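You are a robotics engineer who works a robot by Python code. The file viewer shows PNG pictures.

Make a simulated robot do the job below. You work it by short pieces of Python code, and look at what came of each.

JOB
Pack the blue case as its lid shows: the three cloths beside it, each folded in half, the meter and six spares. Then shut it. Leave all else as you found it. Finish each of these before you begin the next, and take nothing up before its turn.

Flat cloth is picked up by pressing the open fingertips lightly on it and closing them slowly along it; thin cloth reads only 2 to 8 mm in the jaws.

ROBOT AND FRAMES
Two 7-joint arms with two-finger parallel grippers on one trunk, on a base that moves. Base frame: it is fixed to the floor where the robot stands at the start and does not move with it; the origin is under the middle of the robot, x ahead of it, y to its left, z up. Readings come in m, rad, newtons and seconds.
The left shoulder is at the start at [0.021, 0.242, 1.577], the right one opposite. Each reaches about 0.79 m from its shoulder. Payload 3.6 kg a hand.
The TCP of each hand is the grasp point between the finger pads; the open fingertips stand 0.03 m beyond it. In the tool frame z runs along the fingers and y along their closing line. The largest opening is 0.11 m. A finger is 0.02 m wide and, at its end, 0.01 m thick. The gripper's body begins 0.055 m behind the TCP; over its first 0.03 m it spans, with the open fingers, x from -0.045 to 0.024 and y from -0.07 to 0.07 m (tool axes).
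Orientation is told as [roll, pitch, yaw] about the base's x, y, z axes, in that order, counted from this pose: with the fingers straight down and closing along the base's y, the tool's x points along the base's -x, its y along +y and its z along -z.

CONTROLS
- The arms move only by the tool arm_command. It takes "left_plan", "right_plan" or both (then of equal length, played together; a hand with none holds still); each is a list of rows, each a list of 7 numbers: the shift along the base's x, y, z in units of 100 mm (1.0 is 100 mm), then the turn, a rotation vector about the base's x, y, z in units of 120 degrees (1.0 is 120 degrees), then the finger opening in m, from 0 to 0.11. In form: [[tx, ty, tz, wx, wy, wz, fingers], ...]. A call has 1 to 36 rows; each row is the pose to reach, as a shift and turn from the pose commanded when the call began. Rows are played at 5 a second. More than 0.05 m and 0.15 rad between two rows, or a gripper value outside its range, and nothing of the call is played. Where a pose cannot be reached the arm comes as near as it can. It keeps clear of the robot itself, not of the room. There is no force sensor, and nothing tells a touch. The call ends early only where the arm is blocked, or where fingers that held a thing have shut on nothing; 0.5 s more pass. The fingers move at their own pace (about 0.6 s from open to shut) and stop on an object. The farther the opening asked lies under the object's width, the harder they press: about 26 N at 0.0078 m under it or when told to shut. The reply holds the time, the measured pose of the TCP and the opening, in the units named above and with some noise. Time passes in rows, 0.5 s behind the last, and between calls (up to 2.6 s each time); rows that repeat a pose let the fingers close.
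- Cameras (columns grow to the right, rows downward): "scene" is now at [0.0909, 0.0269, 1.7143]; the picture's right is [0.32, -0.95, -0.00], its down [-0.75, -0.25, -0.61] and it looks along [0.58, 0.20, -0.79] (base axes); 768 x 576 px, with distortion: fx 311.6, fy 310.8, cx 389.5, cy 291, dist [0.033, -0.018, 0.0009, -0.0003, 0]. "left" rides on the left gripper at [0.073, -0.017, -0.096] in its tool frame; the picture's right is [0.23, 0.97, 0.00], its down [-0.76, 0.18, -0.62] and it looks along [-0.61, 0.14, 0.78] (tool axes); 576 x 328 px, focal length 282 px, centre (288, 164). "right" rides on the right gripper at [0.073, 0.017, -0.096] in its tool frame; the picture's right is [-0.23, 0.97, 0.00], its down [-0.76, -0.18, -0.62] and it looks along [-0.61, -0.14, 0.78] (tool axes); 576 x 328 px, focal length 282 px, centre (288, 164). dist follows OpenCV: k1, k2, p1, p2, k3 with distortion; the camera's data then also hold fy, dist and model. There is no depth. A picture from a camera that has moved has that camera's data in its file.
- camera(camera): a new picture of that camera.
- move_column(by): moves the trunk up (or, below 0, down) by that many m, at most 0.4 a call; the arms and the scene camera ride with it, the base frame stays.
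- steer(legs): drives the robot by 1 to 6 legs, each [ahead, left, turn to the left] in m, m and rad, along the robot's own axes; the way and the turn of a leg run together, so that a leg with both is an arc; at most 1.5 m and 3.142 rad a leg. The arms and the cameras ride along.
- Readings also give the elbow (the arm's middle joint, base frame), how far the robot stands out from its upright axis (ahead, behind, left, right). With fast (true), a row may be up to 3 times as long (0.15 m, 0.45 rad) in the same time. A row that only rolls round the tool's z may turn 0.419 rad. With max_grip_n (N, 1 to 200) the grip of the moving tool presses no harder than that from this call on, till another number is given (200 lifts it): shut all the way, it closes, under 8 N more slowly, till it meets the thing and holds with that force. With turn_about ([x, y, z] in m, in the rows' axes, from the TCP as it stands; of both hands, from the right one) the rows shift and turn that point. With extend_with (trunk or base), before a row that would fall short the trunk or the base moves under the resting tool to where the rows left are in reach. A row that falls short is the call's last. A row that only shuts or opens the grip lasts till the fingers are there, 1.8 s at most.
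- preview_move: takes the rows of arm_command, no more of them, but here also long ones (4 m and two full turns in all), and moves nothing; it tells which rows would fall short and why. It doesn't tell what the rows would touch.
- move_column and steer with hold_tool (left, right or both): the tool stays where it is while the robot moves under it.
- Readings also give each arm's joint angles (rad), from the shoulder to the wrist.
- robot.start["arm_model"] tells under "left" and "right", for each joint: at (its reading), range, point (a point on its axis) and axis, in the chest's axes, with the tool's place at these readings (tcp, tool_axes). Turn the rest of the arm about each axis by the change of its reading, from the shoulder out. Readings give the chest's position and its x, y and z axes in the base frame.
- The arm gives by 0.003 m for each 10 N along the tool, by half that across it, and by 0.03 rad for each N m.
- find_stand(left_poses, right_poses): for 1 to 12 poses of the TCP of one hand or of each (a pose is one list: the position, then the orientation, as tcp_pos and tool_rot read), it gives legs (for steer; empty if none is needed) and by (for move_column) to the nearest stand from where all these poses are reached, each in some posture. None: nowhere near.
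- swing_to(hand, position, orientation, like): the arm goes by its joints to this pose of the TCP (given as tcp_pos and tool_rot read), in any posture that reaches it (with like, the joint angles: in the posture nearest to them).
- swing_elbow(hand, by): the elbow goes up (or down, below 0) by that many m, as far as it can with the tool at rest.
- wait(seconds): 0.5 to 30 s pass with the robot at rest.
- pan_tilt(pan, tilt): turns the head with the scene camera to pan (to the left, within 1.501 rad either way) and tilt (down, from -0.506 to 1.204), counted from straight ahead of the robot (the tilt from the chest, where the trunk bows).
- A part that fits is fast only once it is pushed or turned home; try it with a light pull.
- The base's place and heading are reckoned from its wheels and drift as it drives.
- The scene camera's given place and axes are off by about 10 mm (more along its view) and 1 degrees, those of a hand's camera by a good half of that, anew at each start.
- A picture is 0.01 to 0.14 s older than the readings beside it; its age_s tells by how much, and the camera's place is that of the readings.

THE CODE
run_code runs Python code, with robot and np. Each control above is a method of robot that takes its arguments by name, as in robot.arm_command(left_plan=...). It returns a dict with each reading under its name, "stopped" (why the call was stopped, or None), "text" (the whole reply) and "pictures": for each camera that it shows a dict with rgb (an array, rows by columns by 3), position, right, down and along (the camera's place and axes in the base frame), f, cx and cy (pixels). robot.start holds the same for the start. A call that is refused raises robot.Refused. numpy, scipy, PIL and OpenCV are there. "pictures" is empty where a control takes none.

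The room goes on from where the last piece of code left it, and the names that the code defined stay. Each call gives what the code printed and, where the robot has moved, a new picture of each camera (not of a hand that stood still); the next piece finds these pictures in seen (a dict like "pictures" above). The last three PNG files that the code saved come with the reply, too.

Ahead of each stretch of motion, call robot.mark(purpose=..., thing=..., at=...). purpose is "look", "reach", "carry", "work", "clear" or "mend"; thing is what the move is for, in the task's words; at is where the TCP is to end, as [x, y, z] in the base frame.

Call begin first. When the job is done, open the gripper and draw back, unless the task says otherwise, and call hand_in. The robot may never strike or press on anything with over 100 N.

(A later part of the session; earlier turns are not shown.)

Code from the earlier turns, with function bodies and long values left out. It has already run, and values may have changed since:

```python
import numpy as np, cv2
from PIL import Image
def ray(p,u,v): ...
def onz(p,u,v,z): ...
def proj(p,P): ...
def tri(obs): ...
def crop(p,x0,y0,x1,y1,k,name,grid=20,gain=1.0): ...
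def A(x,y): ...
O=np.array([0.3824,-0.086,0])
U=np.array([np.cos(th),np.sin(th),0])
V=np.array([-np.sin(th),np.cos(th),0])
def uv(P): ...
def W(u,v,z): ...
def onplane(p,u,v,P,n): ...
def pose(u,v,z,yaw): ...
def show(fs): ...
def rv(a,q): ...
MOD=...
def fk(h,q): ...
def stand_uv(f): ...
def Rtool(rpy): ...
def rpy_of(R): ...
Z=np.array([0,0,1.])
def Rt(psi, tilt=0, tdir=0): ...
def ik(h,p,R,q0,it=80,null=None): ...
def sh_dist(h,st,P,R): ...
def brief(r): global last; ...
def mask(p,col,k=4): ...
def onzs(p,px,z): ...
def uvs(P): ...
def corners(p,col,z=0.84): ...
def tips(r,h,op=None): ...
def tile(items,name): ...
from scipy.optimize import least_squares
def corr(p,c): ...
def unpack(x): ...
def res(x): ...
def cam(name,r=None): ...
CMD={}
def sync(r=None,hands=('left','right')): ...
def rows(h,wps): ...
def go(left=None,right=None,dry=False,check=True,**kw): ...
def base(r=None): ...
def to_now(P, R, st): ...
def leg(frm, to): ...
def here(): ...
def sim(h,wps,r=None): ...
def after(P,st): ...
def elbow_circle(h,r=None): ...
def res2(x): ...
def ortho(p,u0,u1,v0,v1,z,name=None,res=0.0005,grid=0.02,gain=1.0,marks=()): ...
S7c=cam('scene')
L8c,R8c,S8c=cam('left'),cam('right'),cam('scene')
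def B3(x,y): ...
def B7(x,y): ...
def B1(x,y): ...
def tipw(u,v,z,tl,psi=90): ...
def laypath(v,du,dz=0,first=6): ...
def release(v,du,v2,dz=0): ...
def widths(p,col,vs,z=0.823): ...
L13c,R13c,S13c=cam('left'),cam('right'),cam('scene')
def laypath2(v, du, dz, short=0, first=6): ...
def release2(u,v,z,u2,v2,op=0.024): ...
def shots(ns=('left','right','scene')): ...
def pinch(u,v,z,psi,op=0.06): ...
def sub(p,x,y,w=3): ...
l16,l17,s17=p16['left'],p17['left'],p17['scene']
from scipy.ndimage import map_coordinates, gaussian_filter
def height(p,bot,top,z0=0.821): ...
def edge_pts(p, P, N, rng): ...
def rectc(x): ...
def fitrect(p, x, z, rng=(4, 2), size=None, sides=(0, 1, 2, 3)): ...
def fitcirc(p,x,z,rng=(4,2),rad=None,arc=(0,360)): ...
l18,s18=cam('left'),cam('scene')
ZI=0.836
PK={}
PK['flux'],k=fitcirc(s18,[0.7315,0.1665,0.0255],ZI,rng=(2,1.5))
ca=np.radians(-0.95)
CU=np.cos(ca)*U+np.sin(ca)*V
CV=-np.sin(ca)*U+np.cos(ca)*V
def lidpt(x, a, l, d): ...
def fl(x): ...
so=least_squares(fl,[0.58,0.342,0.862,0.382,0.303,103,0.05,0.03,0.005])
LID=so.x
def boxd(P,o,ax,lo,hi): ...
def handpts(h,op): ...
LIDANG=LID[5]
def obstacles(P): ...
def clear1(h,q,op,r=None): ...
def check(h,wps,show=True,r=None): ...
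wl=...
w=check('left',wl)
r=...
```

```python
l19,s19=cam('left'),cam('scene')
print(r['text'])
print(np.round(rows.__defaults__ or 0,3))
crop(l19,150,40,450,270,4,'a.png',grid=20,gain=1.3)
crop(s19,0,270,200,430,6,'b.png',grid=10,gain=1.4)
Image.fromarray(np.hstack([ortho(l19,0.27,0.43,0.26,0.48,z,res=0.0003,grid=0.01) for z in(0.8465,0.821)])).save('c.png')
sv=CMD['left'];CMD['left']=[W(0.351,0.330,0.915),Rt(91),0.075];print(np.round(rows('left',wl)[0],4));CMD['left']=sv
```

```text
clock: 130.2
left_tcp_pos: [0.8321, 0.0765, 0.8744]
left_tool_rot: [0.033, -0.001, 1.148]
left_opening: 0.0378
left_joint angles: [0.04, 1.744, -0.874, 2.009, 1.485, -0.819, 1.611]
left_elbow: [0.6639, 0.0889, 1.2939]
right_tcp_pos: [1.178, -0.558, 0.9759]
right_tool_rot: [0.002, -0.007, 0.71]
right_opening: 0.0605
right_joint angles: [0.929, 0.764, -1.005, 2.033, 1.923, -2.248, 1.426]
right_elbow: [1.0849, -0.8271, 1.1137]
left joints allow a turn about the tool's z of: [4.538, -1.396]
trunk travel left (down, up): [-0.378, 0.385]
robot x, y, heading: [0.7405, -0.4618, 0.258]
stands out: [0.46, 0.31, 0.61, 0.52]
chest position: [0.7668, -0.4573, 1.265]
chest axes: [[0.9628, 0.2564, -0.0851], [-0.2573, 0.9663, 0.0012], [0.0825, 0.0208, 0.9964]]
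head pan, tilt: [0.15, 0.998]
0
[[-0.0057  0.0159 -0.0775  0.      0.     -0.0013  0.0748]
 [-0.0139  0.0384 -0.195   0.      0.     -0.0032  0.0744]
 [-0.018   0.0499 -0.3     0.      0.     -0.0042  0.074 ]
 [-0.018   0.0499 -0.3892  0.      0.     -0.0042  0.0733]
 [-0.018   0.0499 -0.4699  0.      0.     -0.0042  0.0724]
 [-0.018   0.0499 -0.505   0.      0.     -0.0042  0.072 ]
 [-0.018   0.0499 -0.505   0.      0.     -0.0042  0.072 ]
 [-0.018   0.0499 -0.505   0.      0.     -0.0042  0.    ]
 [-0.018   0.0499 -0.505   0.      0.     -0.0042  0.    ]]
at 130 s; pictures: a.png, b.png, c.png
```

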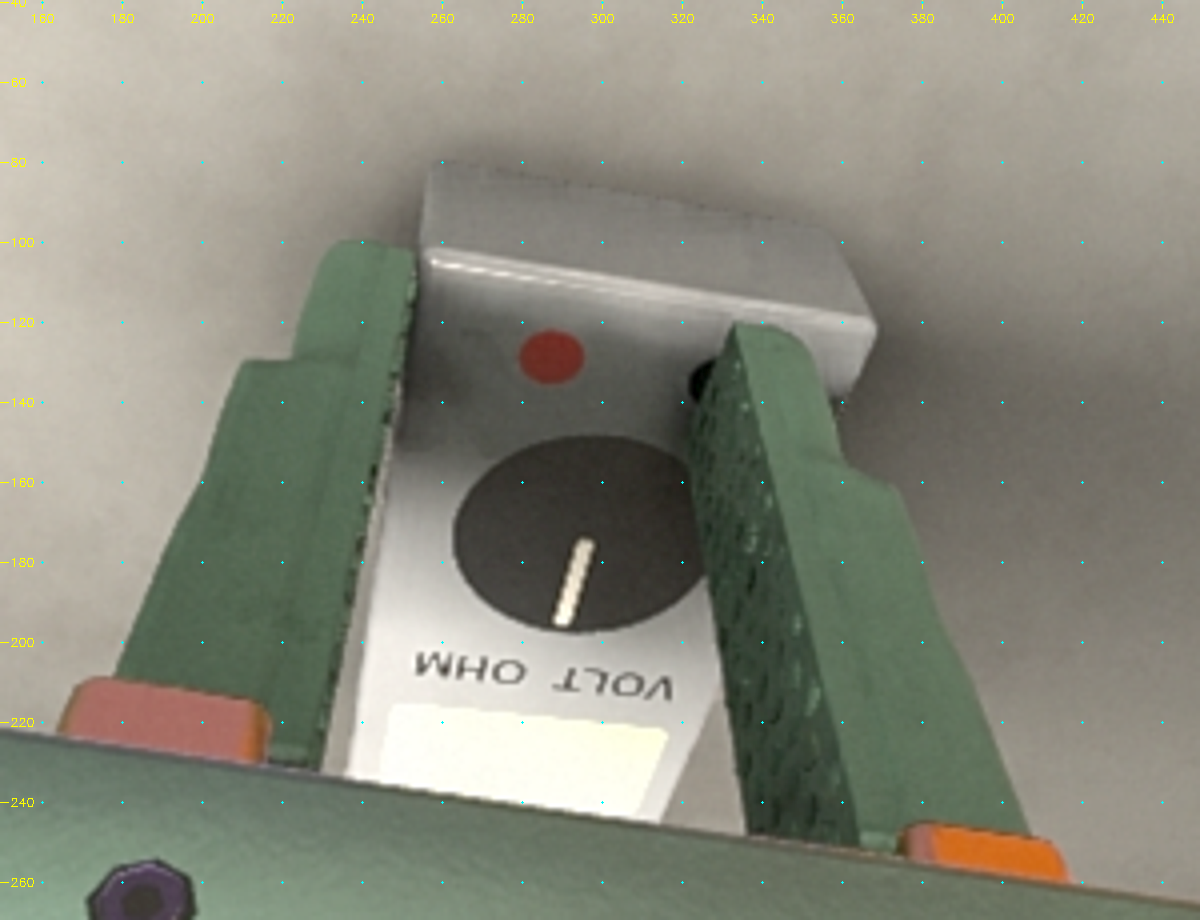

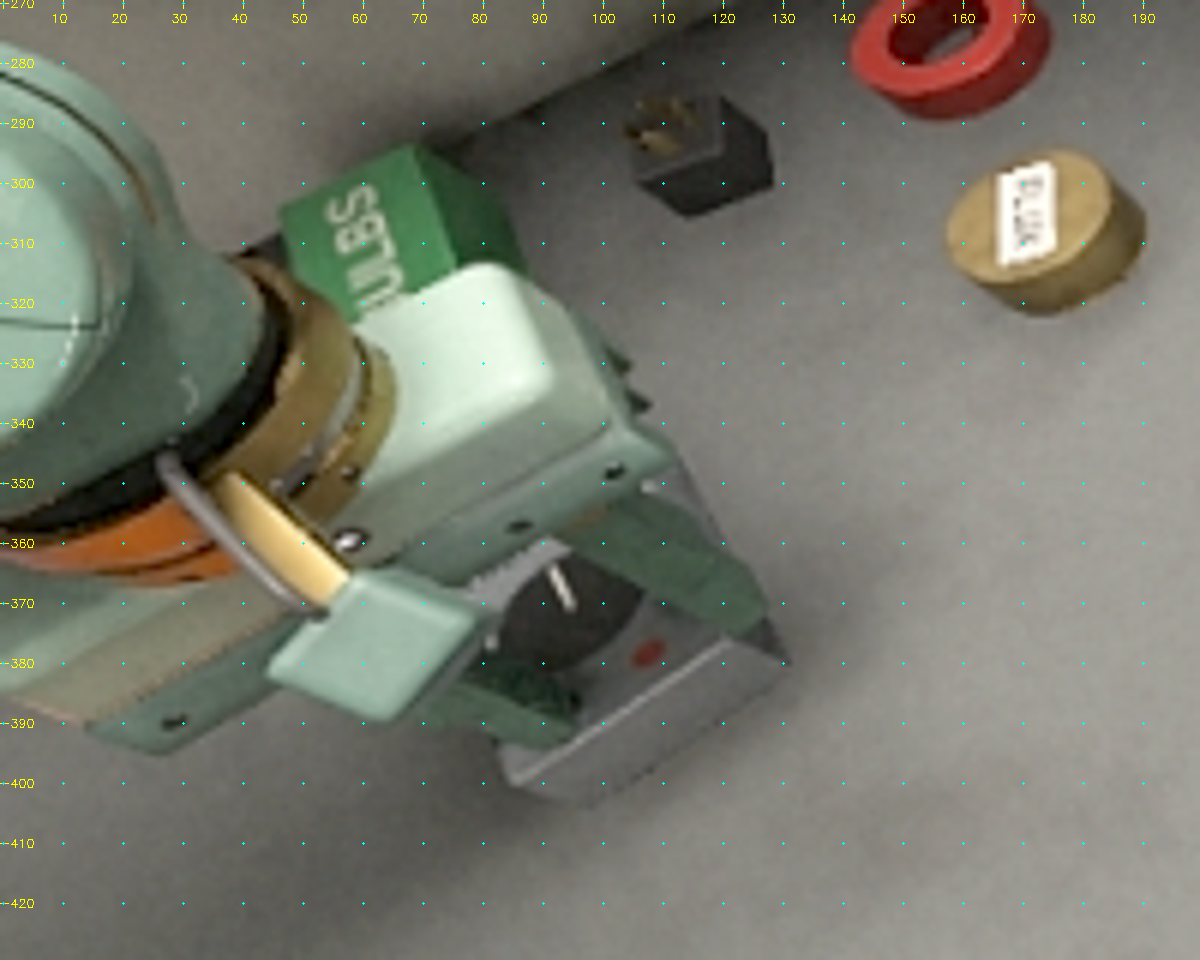

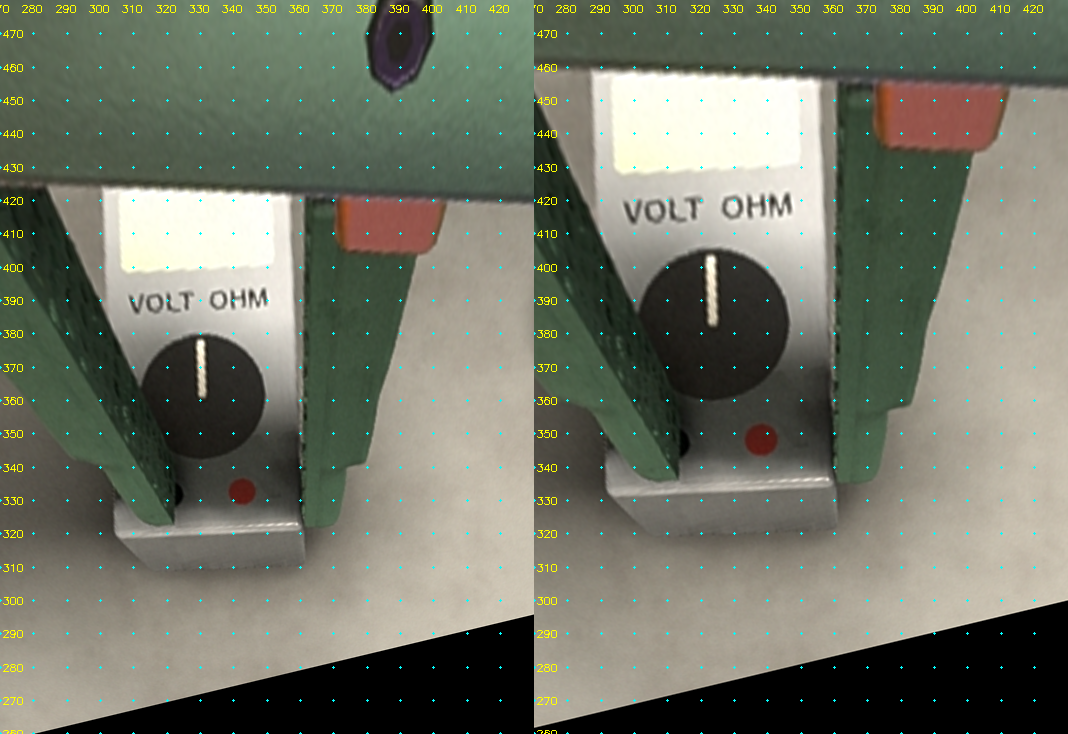

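```python
robot.mark(purpose="mend",thing="meter",at=list(W(0.331,0.375,0.8645)))
CMD['left'][2]=0.0378
wl=[(3,W(0.345,0.3338,0.892),None,0.040),(5,W(0.331,0.375,0.897),Rt(92),0.076)]
w=check('left',wl)
if w['sill'][0]>0.01:
    r=go(left=wl)
    l20=shots(['left'])['left']
    ortho(l20,0.27,0.40,0.30,0.46,0.8465,'a.png',res=0.0002,grid=0.01)
    print(fitrect(l20,[0.331,0.375,0.0566,0.1097,2],0.8465,rng=(8,3)))
```

```text
left {'sill': (0.036, 'elbow', 4), 'wall': (0.161, 'wrist', 8), 'lid': (0.165, 'body', 1), 'case': (0.177, 'body', 1), 'table': (0.023, 'fing', 1)} 
  ikerr 0.0001 margins [1.2  0.75 1.68 0.47 1.12 2.09 1.41] end elbow [0.1853 0.271  1.3147] [ 0.07  1.81 -0.87  1.89  1.74 -0.77  1.35]
t 132.3 stopped None {"left joints allow a turn about the tool's z of": [4.363, -2.618]}
l uvz [0.3312 0.375  0.8973] rot [0.0, -0.002, 1.176] op 0.0758 elb [0.1866 0.2731 1.3171] q [0.066, 1.815, -0.873, 1.906, 1.733, -0.757, 1.353]
r uvz [ 0.9195 -0.1003  0.9755] rot [0.002, -0.003, 0.711] op 0.0605 elb [ 0.9455 -0.3856  1.1137] q [0.929, 0.764, -1.005, 2.035, 1.923, -2.248, 1.426]
base [ 0.4812 -0.1948] 39.1 out [0.46, 0.31, 0.62, 0.51] chest [ 0.504  -0.1774  1.2649] [0.0838, 0.0225, 0.9962]
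 err left [ 0.2 -0.   0.3] mm 0.005
(array([0.33  , 0.3756, 0.0563, 0.109 , 2.3725]), [(0, 13), (1, 24), (2, 25), (3, 25)])
at 132 s; pictures: scene, left, a.png
```

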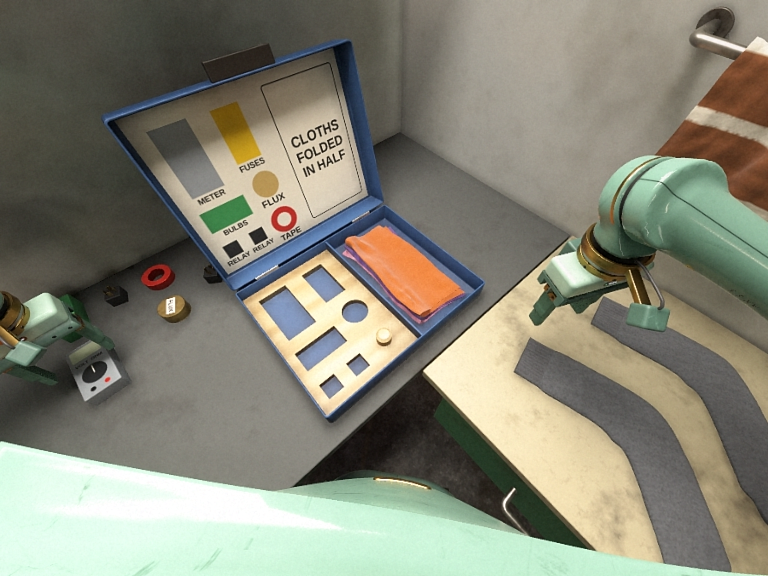

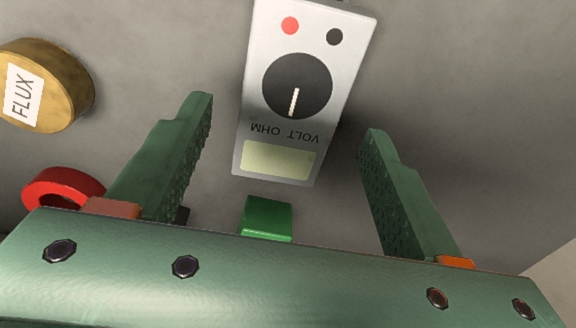

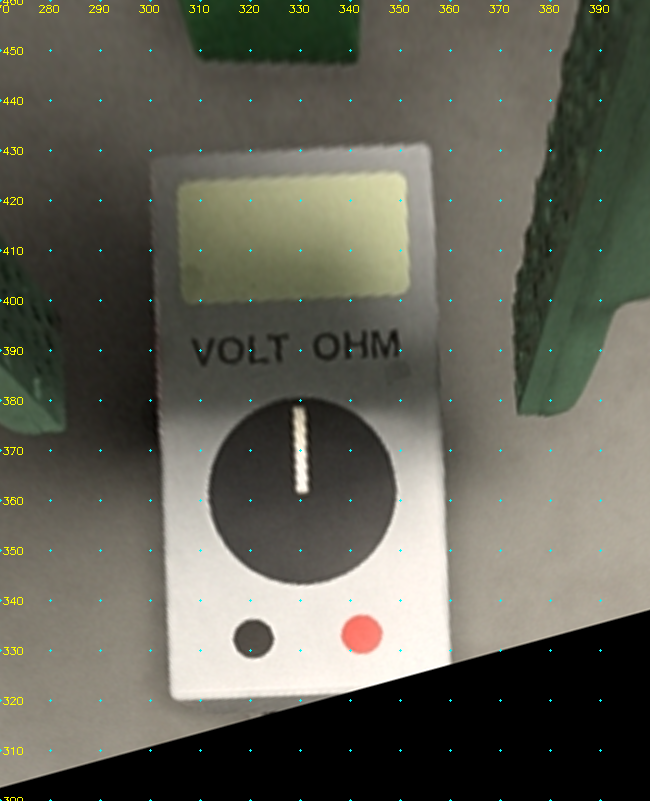

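```python
robot.mark(purpose="reach",thing="meter",at=list(W(0.330,0.3756,0.8645)))
r=go(left=[(5,W(0.330,0.3756,0.8645),Rt(92.4),0.076)])
l21=shots(['left'])['left']
x,k=fitrect(l21,[0.330,0.3756,0.0563,0.1095,2.4],0.8465,rng=(6,3));print(x,k)
if abs(uv(r['left_tcp_pos'])[2]-0.8645)<0.0015 and sum(n for _,n in k)>45 and np.hypot(x[0]-0.330,x[1]-0.3756)<0.004:
    r=go(left=[(1,None,None,0.0),(1,None,None,0.0)],max_grip_n=15)
    l22=shots(['left'])['left']
    print(fitrect(l22,[0.330,0.3756,0.0563,0.1095,2.4],0.8465,rng=(6,3)))
```

```text
t 134.3 stopped None {"left joints allow a turn about the tool's z of": [4.363, -1.571]}
l uvz [0.3305 0.376  0.8652] rot [0.0, -0.002, 1.185] op 0.0758 elb [0.1845 0.2754 1.2851] q [0.044, 1.714, -0.862, 1.834, 1.66, -0.766, 1.379]
r uvz [ 0.9196 -0.1003  0.9754] rot [0.002, -0.003, 0.711] op 0.0605 elb [ 0.9455 -0.3856  1.1137] q [0.929, 0.764, -1.005, 2.035, 1.923, -2.248, 1.426]
base [ 0.4813 -0.1947] 39.1 out [0.46, 0.31, 0.62, 0.51] chest [ 0.504  -0.1775  1.2649] [0.0838, 0.0224, 0.9962]
 err left [0.5 0.4 0.7] mm 0.003
[0.3297 0.3753 0.0561 0.1087 2.4032] [(0, 22), (1, 25), (2, 22), (3, 24)]
t 135.9 stopped None {"left joints allow a turn about the tool's z of": [4.363, -1.571]}
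l uvz [0.3304 0.3762 0.8653] rot [0.002, 0.0, 1.185] op 0.0576 elb [0.1845 0.2754 1.2851] q [0.044, 1.712, -0.862, 1.833, 1.662, -0.771, 1.379]
r uvz [ 0.9196 -0.1004  0.9753] rot [0.002, -0.003, 0.711] op 0.0605 elb [ 0.9455 -0.3856  1.1137] q [0.929, 0.764, -1.005, 2.033, 1.923, -2.248, 1.426]
base [ 0.4812 -0.1948] 39.1 out [0.46, 0.31, 0.62, 0.52] chest [ 0.5039 -0.1776  1.2649] [0.0838, 0.0223, 0.9962]
 err left [0.4 0.6 0.8] mm 0.003
(array([0.3304, 0.3756, 0.0561, 0.1088, 2.4302]), [(0, 22), (1, 21), (2, 24), (3, 22)])
at 136 s; pictures: scene, left
```

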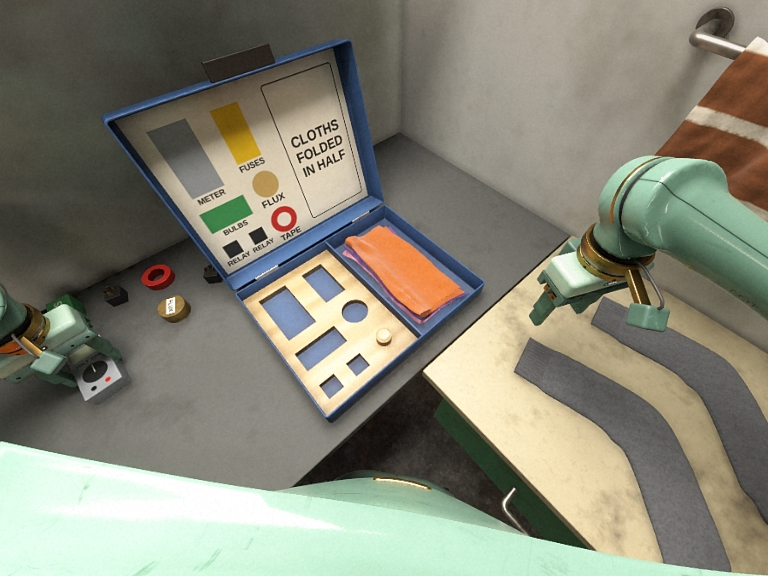

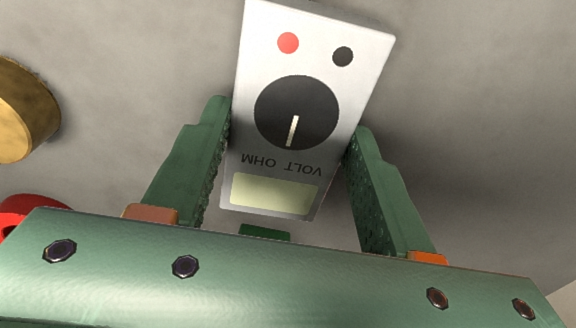

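```python
for z in(0.843,0.8465):
    print(z,fitrect(s17,[0.349,0.338,0.057,0.11,0.3],z,rng=(3,1.5)),fitrect(l22,[0.3304,0.3756+(0.8465-z)*0.6,0.057,0.11,2.4],z,rng=(5,2)))
crop(l22,200,0,420,250,5,'a.png',grid=20)
r22=last
wl=[(4,W(0.332,0.372,0.915),Rt(92.4),0.0),(5,W(0.47,0.29,0.935),Rt(91)),(5,W(0.62,0.254,0.925),Rt(89.1)),(4,W(0.6345,0.253,0.890),Rt(89.05))]
w=check('left',wl)
```

```text
0.843 (array([0.3464, 0.3415, 0.057 , 0.1121, 0.2782]), [(0, 25), (1, 19), (2, 25), (3, 25)]) (array([0.3298, 0.3779, 0.0578, 0.1123, 2.4341]), [(0, 22), (1, 23), (2, 24), (3, 22)])
0.8465 (array([0.3479, 0.3385, 0.0567, 0.1112, 0.2339]), [(0, 25), (1, 19), (2, 25), (3, 25)]) (array([0.3304, 0.3756, 0.0561, 0.1088, 2.4369]), [(0, 22), (1, 22), (2, 24), (3, 22)])
left {'sill': (0.031, 'elbow', 7), 'wall': (0.161, 'wrist', 1), 'lid': (0.058, 'body', 11), 'case': (0.039, 'fing', 13), 'table': (0.024, 'fing', 1)} 
  ikerr 0.0002 margins [1.14 0.68 1.69 0.29 1.09 0.63 0.52] end elbow [0.3464 0.2506 1.0501] [ 0.54  0.71 -0.71  1.89  1.59 -2.17  2.38]
at 136 s; pictures: a.png
```

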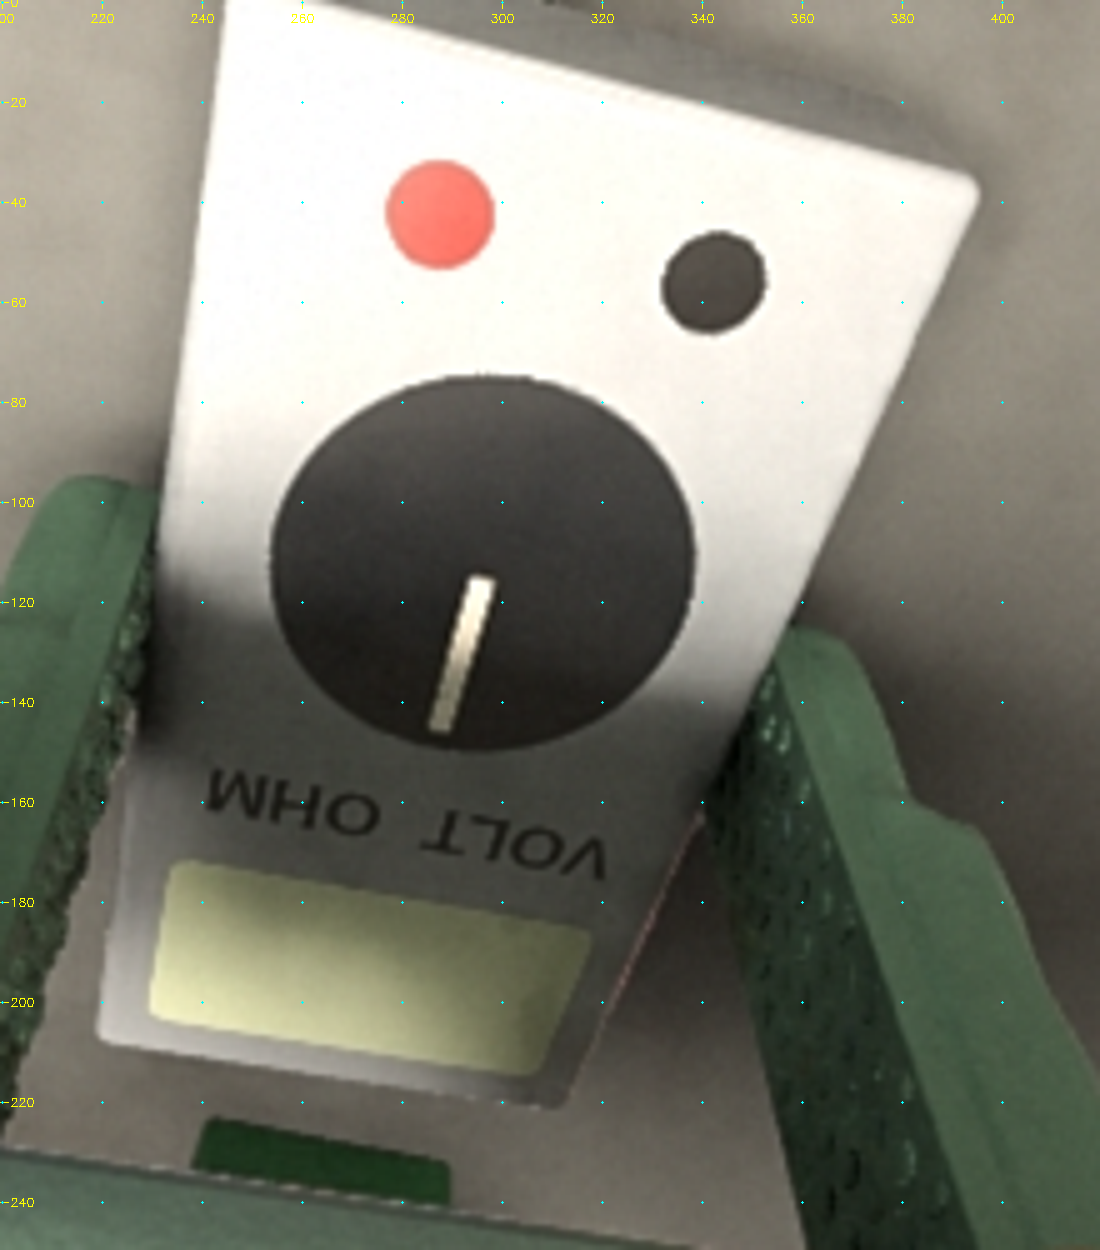

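```python
def toolrel(r,P,h='left'): return Rtool(r[h+'_tool_rot']).T@(np.array(P)-np.array(r[h+'_tcp_pos']))
def fromtool(r,p,h='left'): return np.array(r[h+'_tcp_pos'])+Rtool(r[h+'_tool_rot'])@p
# insert model, from the scene camera
IC=np.array([0.68,0.18])
def ins_samples(skip=()):
    P=[];N=[];tag=[]
    for n,x in PK.items():
        if n in skip or n=='peg': continue
        if n=='flux':
            t=np.linspace(0,2*np.pi,40,endpoint=False);nn=np.stack([np.cos(t),np.sin(t)],1);P+=list(x[:2]+x[2]*nn);N+=list(nn);tag+=[n]*40
        else:
            xx=x.copy();xx[4]=-0.96;C,a,b=rectc(xx)
            for k,nn in zip(range(4),(-b,a,b,-a)):
                m=max(6,int(np.linalg.norm(C[(k+1)%4]-C[k])/0.003))
                P+=list(C[k]+np.linspace(.06,.94,m)[:,None]*(C[(k+1)%4]-C[k]));N+=[nn]*m;tag+=[n+str(k)]*m
    return np.array(P),np.array(N),np.array(tag)
def ins_T(x,P):
    c,s_=np.cos(np.radians(x[2])),np.sin(np.radians(x[2]));return (np.asarray(P)-IC)@np.array([[c,s_],[-s_,c]])+IC+x[:2]
def to3(Q,z): return O+Q[:,:1]*U+Q[:,1:2]*V+np.array([0,0,z])
def wood(p,px):
    c=np.stack([map_coordinates(p['rgb'][...,k].astype(float),[px[:,1],px[:,0]],order=1,mode='nearest') for k in range(3)],1)
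    return c
def reg_insert(p,x=(0,-0.003,0,0.837),skip=(),rng=(7,4,2),name=None,zs=0.003):
    x=np.array(x,float);P,N,tag=ins_samples(skip);N3=N[:,:1]*U+N[:,1:]*V
    for rg in rng:
        Q=to3(ins_T(x,P),x[3]);img=gaussian_filter(p['rgb'].astype(float),(0.5,0.5,0))
        a=proj(p,Q);b=proj(p,Q+0.001*N3);c=proj(p,Q+0.001*np.cross(N3,Z));t=(c-a)/np.linalg.norm(c-a,axis=1)[:,None];n=np.stack([-t[:,1],t[:,0]],1);n*=np.sign(((b-a)*n).sum(1))[:,None]
        ss=np.arange(-rg-1,rg+1.01,0.25);q=a[:,None,:]+ss[None,:,None]*n[:,None,:]
        red=map_coordinates(img[...,0],[q[...,1],q[...,0]],order=3,mode='nearest');g=red[:,8:]-red[:,:-8];i=g.argmax(1)
        g2=red[:,4:]-red[:,:-4];i2=np.array([ii+np.argmax(gg[ii:ii+5]) for ii,gg in zip(i,g2)]);px=a+ss[2:-2][i2][:,None]*n
        co=wood(p,px+3*n);ci=wood(p,px-2*n);H,Wd=img.shape[:2]
        ok=(a[:,0]>4)&(a[:,0]<Wd-5)&(a[:,1]>4)&(a[:,1]<H-5)&(g.max(1)>22)&(i>0)&(i<g.shape[1]-1)&(co[:,0]-co[:,2]>12)&(co[:,0]>=co[:,1]-2)&~((ci[:,1]>ci[:,0]+4)&(ci[:,1]>ci[:,2]+4))&((Q-p['position'])@p['along']>0.02)
        f=lambda x:np.r_[((proj(p,to3(ins_T(x,P[ok]),x[3]))-px[ok])*n[ok]).sum(1)/0.5,(x[3]-0.837)/zs,x[2]/0.7]
        so=least_squares(f,x,loss='cauchy',x_scale=[.001,.001,1,.001]);x=so.x
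    inl=np.abs(so.fun[:-2])<2
    print('insert',x,'inliers',int(inl.sum()),'of',int(ok.sum()),{str(t):int((tag[ok][inl]==t).sum()) for t in np.unique(tag[ok][inl])})
    if name:
        k=3;a_=cv2.resize(p['rgb'],None,fx=k,fy=k,interpolation=cv2.INTER_CUBIC)
        for q in proj(p,to3(ins_T(x,P),x[3])):
            if np.abs(q).max()<2000: cv2.circle(a_,(int((q[0]+.5)*k),int((q[1]+.5)*k)),1,(255,0,0),-1)
        Image.fromarray(a_[:800]).save(name)
    return x
reg_insert(l17);reg_insert(l16)
METER=toolrel(r22,W(0.330,0.3774,0.8438));print(METER)
robot.mark(purpose="carry",thing="meter",at=list(W(0.6345,0.252,0.868)))
r=go(left=wl)
l23=shots(['left'])['left'];xi=reg_insert(l23,name='a.png')
```

```text
insert [ 0.0009 -0.0043  0.1968  0.838 ] inliers 148 of 148 {'fuses1': 22, 'fuses2': 8, 'fuses3': 29, 'meter1': 32, 'meter2': 20, 'meter3': 37}
insert [ 0.0018 -0.0046  0.2263  0.8357] inliers 177 of 177 {'fuses0': 16, 'fuses1': 29, 'fuses2': 16, 'fuses3': 29, 'meter0': 2, 'meter1': 33, 'meter2': 20, 'meter3': 32}
[-0.0013  0.0003  0.0215]
t 139.9 stopped None {"left joints allow a turn about the tool's z of": [5.236, -0.524]}
l uvz [0.6354 0.2529 0.8898] rot [0.0, 0.002, 1.135] op 0.0576 elb [0.3466 0.2568 1.0558] q [0.574, 0.735, -0.75, 1.892, 1.6, -2.129, 2.384]
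r uvz [ 0.9199 -0.1003  0.9753] rot [0.002, -0.003, 0.711] op 0.0605 elb [ 0.9455 -0.3856  1.1132] q [0.93, 0.764, -1.005, 2.035, 1.925, -2.248, 1.428]
base [ 0.4813 -0.1947] 39.1 out [0.47, 0.31, 0.52, 0.52] chest [ 0.5042 -0.1775  1.2641] [0.0844, 0.0225, 0.9962]
 err left [ 0.9 -0.1 -0.2] mm 0.006
insert [-0.0004 -0.0046  0.1509  0.8394] inliers 71 of 71 {'fuses1': 23, 'fuses2': 16, 'fuses3': 29, 'meter0': 3}
at 140 s; pictures: scene, left, a.png
```

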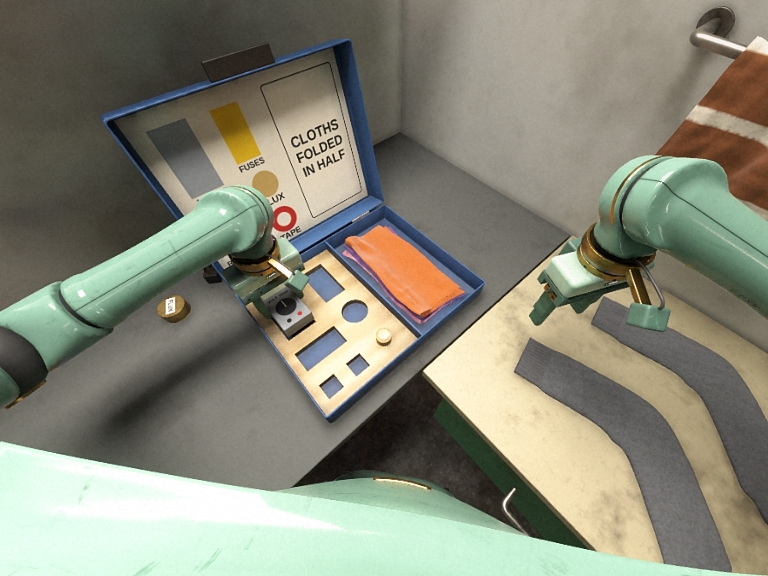

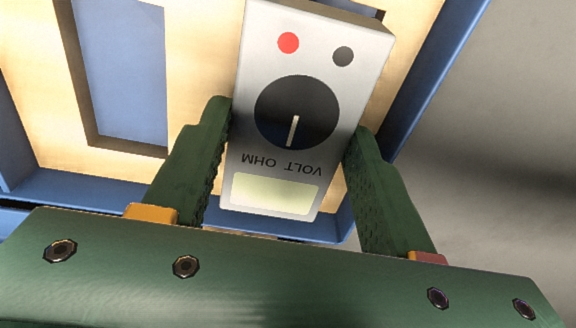

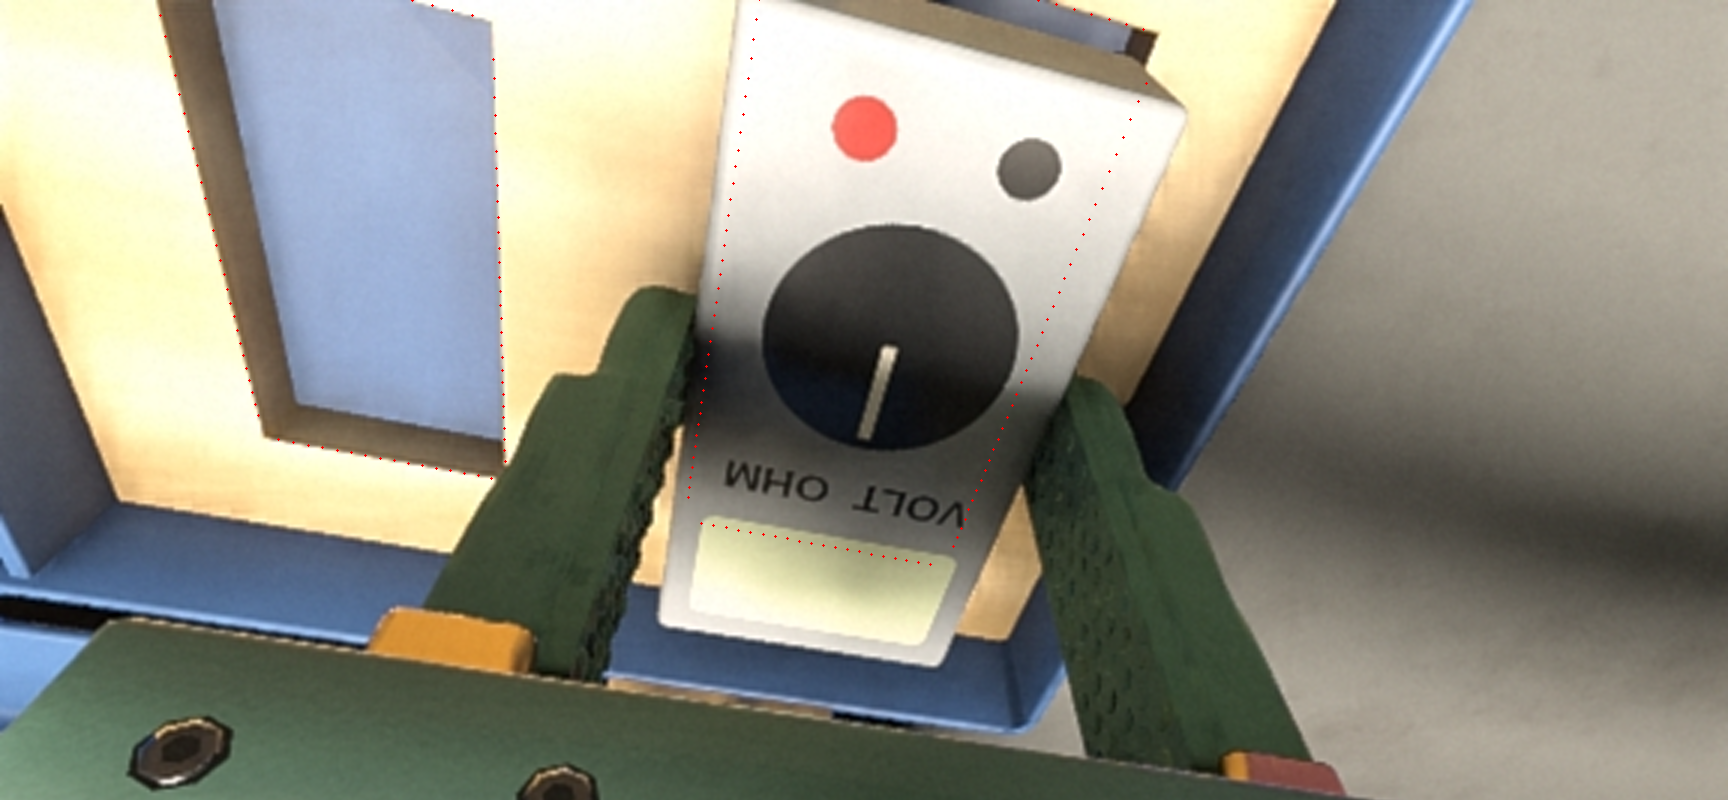

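```python
def depth(p,top,bot,zt):
    B=onz(p,*top,zt);o,d=ray(p,*bot);t=((B-o)[:2]@d[:2])/(d[:2]@d[:2]);return zt-(o+t*d)[2]
print('depth',depth(l23,(88.3,145.5),(98,134),xi[3]))
pc_=ins_T(xi,PK['meter'][:2]);mc=uv(fromtool(last,METER));print(pc_,mc,pc_-mc[:2])
print(fitrect(l23,[mc[0],mc[1],0.0574,0.1115,-0.6],mc[2],rng=(4,2)))
print('pocket corner',uv(onz(l23,385.8,10.7,xi[3])),'meter bottom corner',uv(onz(l23,379.5,18.8,mc[2]-0.026)),'top corner',uv(onz(l23,396,35.5,mc[2])))
crop(l23,290,0,410,60,10,'a.png',grid=10,gain=1.3)
```

```text
depth 0.01236169521424113
[0.6335 0.2513] [0.6351 0.2542 0.8683] [-0.0017 -0.0029]
(array([ 0.6352,  0.2542,  0.0572,  0.1114, -0.6971]), [(0, 22), (1, 22), (2, 25), (3, 23)])
pocket corner [0.6038 0.195  0.8394] meter bottom corner [0.6061 0.1983 0.8423] top corner [0.6062 0.1988 0.8683]
at 140 s; pictures: a.png
```

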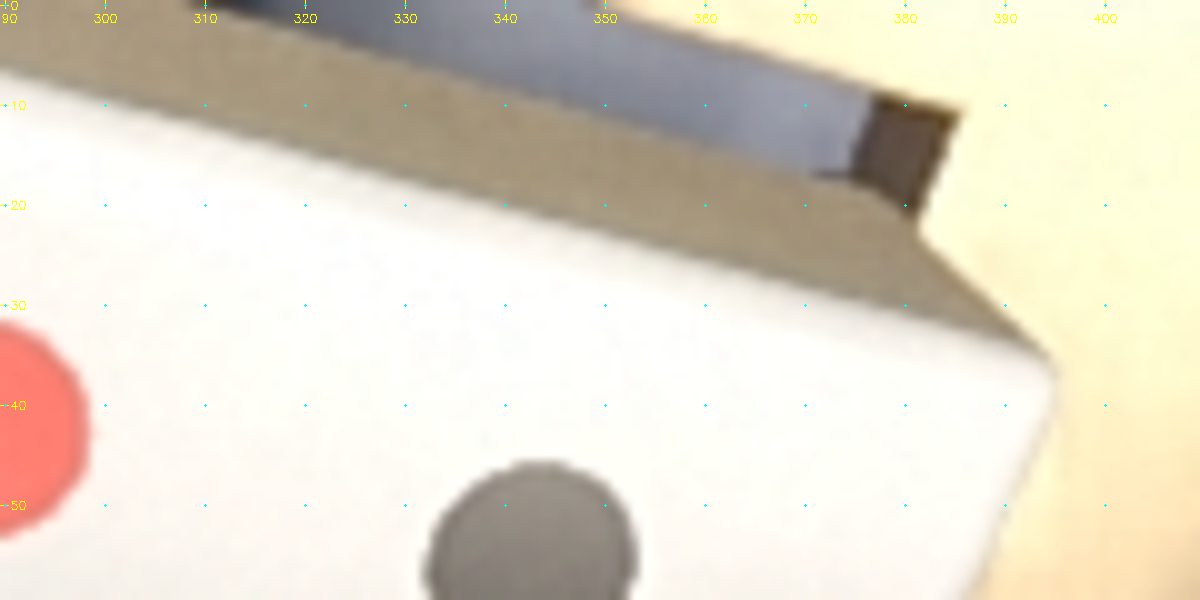

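```python
r=go(left=[(2,W(0.6333,0.2503,0.889),Rt(89.0),0.0),(3,W(0.6333,0.2503,0.883))])
l24=shots(['left'])['left'];xi=reg_insert(l24,x=xi,rng=(4,2))
mc=uv(fromtool(last,METER));print(ins_T(xi,PK['meter'][:2]),mc,fitrect(l24,[mc[0],mc[1],0.0574,0.1115,-0.9],mc[2],rng=(4,2)))
crop(l24,200,0,430,120,6,'a.png',grid=10,gain=1.2)
```

```text
t 141.2 stopped None {"left joints allow a turn about the tool's z of": [5.236, -0.524]}
l uvz [0.634  0.2503 0.8827] rot [0.0, 0.003, 1.126] op 0.0576 elb [0.3446 0.2539 1.054 ] q [0.557, 0.731, -0.752, 1.888, 1.574, -2.11, 2.363]
r uvz [ 0.9199 -0.1003  0.9752] rot [0.002, -0.003, 0.711] op 0.0605 elb [ 0.9455 -0.3856  1.1132] q [0.93, 0.764, -1.005, 2.035, 1.925, -2.248, 1.428]
base [ 0.4813 -0.1947] 39.1 out [0.46, 0.31, 0.52, 0.52] chest [ 0.5044 -0.1776  1.2641] [0.0845, 0.0225, 0.9962]
 err left [ 0.7  0.  -0.3] mm 0.004
insert [-0.0004 -0.0047  0.1908  0.8393] inliers 78 of 78 {'fuses1': 26, 'fuses2': 16, 'fuses3': 28, 'meter0': 8}
[0.6334 0.2511] [0.6337 0.2515 0.8612] (array([ 0.6339,  0.2516,  0.0573,  0.1115, -1.1235]), [(0, 22), (1, 21), (2, 25), (3, 24)])
at 141 s; pictures: scene, left, a.png
```

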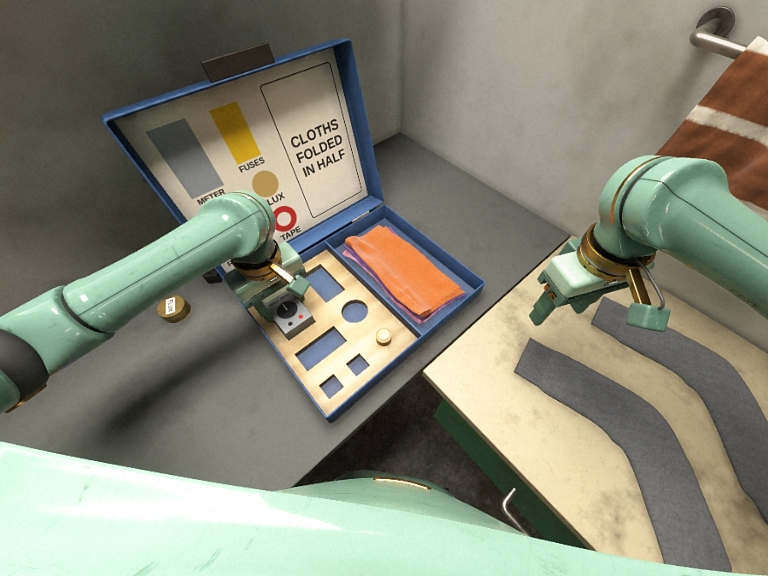

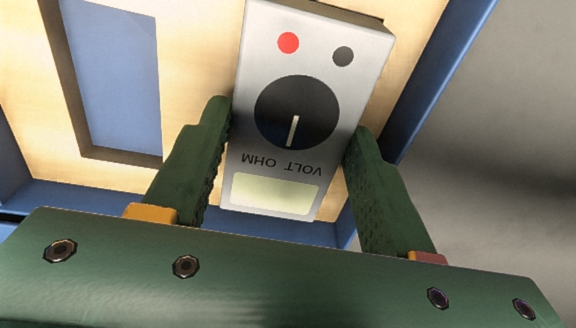

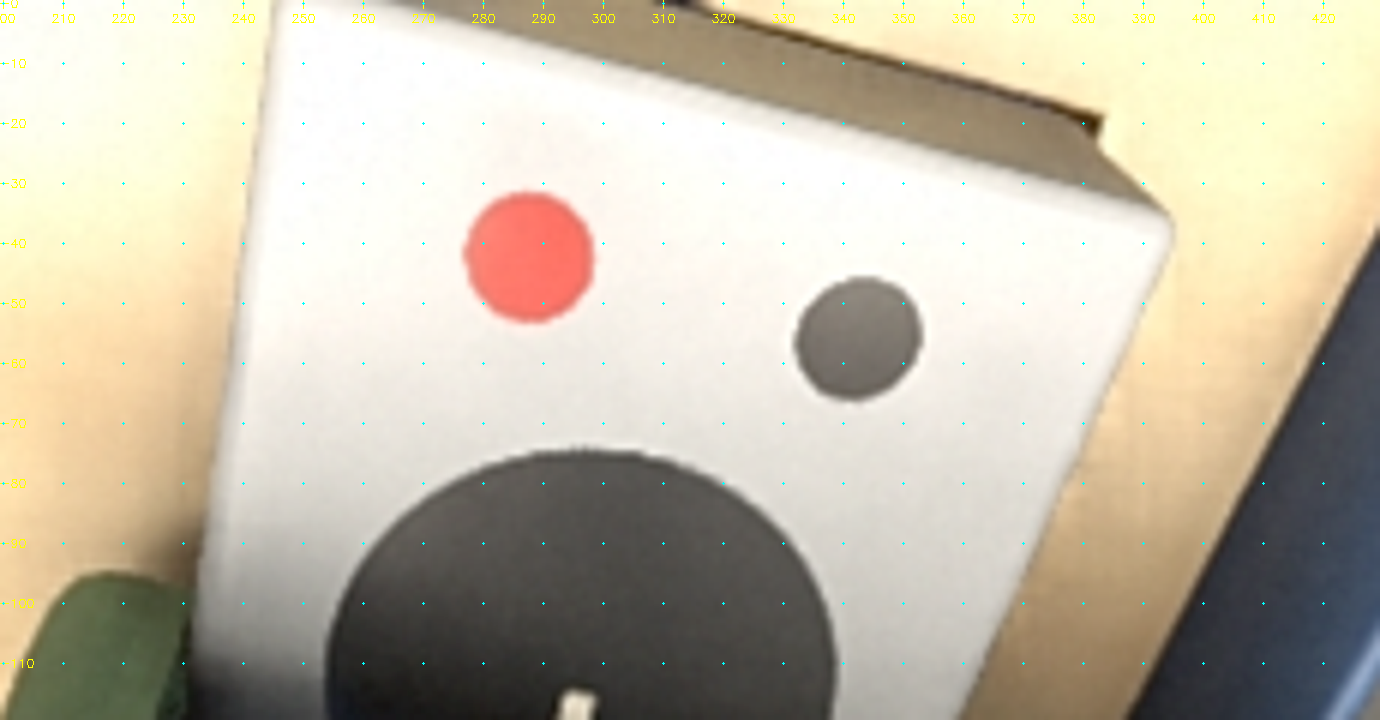

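```python
r=go(left=[(3,W(0.6333,0.2503,0.8725),None,0.0)])
l25=shots(['left'])['left'];xi=reg_insert(l25,x=xi,rng=(4,2))
mc=uv(fromtool(last,METER));print(ins_T(xi,PK['meter'][:2]),mc,fitrect(l25,[mc[0],mc[1],0.0574,0.1115,-0.9],mc[2],rng=(4,2)))
```

```text
t 142.2 stopped None {"left joints allow a turn about the tool's z of": [5.236, -0.698]}
l uvz [0.6339 0.251  0.8721] rot [0.0, 0.002, 1.126] op 0.0576 elb [0.3439 0.25   1.0489] q [0.539, 0.721, -0.75, 1.864, 1.534, -2.079, 2.328]
r uvz [ 0.9198 -0.1002  0.9752] rot [0.002, -0.003, 0.711] op 0.0605 elb [ 0.9455 -0.3856  1.1132] q [0.93, 0.764, -1.005, 2.035, 1.925, -2.248, 1.428]
base [ 0.4813 -0.1947] 39.1 out [0.46, 0.31, 0.51, 0.52] chest [ 0.5042 -0.1775  1.2641] [0.0844, 0.0225, 0.9962]
 err left [ 0.6  0.7 -0.4] mm 0.003
insert [-0.0001 -0.0044  0.3581  0.8388] inliers 114 of 115 {'fuses0': 9, 'fuses1': 29, 'fuses2': 16, 'fuses3': 28, 'meter0': 10, 'meter1': 22}
[0.6335 0.2513] [0.6336 0.2523 0.8506] (array([ 0.6338,  0.2522,  0.0576,  0.1112, -0.9583]), [(0, 22), (1, 23), (2, 25), (3, 22)])
at 142 s; pictures: scene, left
```

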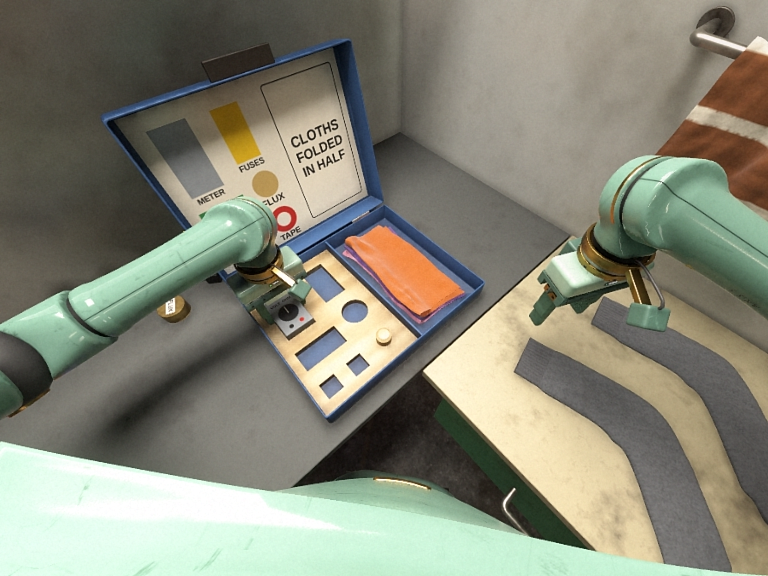

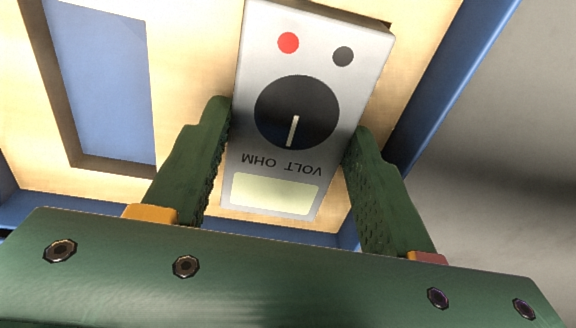

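```python
crop(s18,30,250,240,350,7,'a.png',grid=10,gain=1.6)
crop(R8c,30,140,250,250,6,'b.png',grid=10,gain=1.7)
crop(L13c,110,130,310,250,7,'c.png',grid=10,gain=1.7)
```

```text
at 142 s; pictures: a.png, b.png, c.png
```

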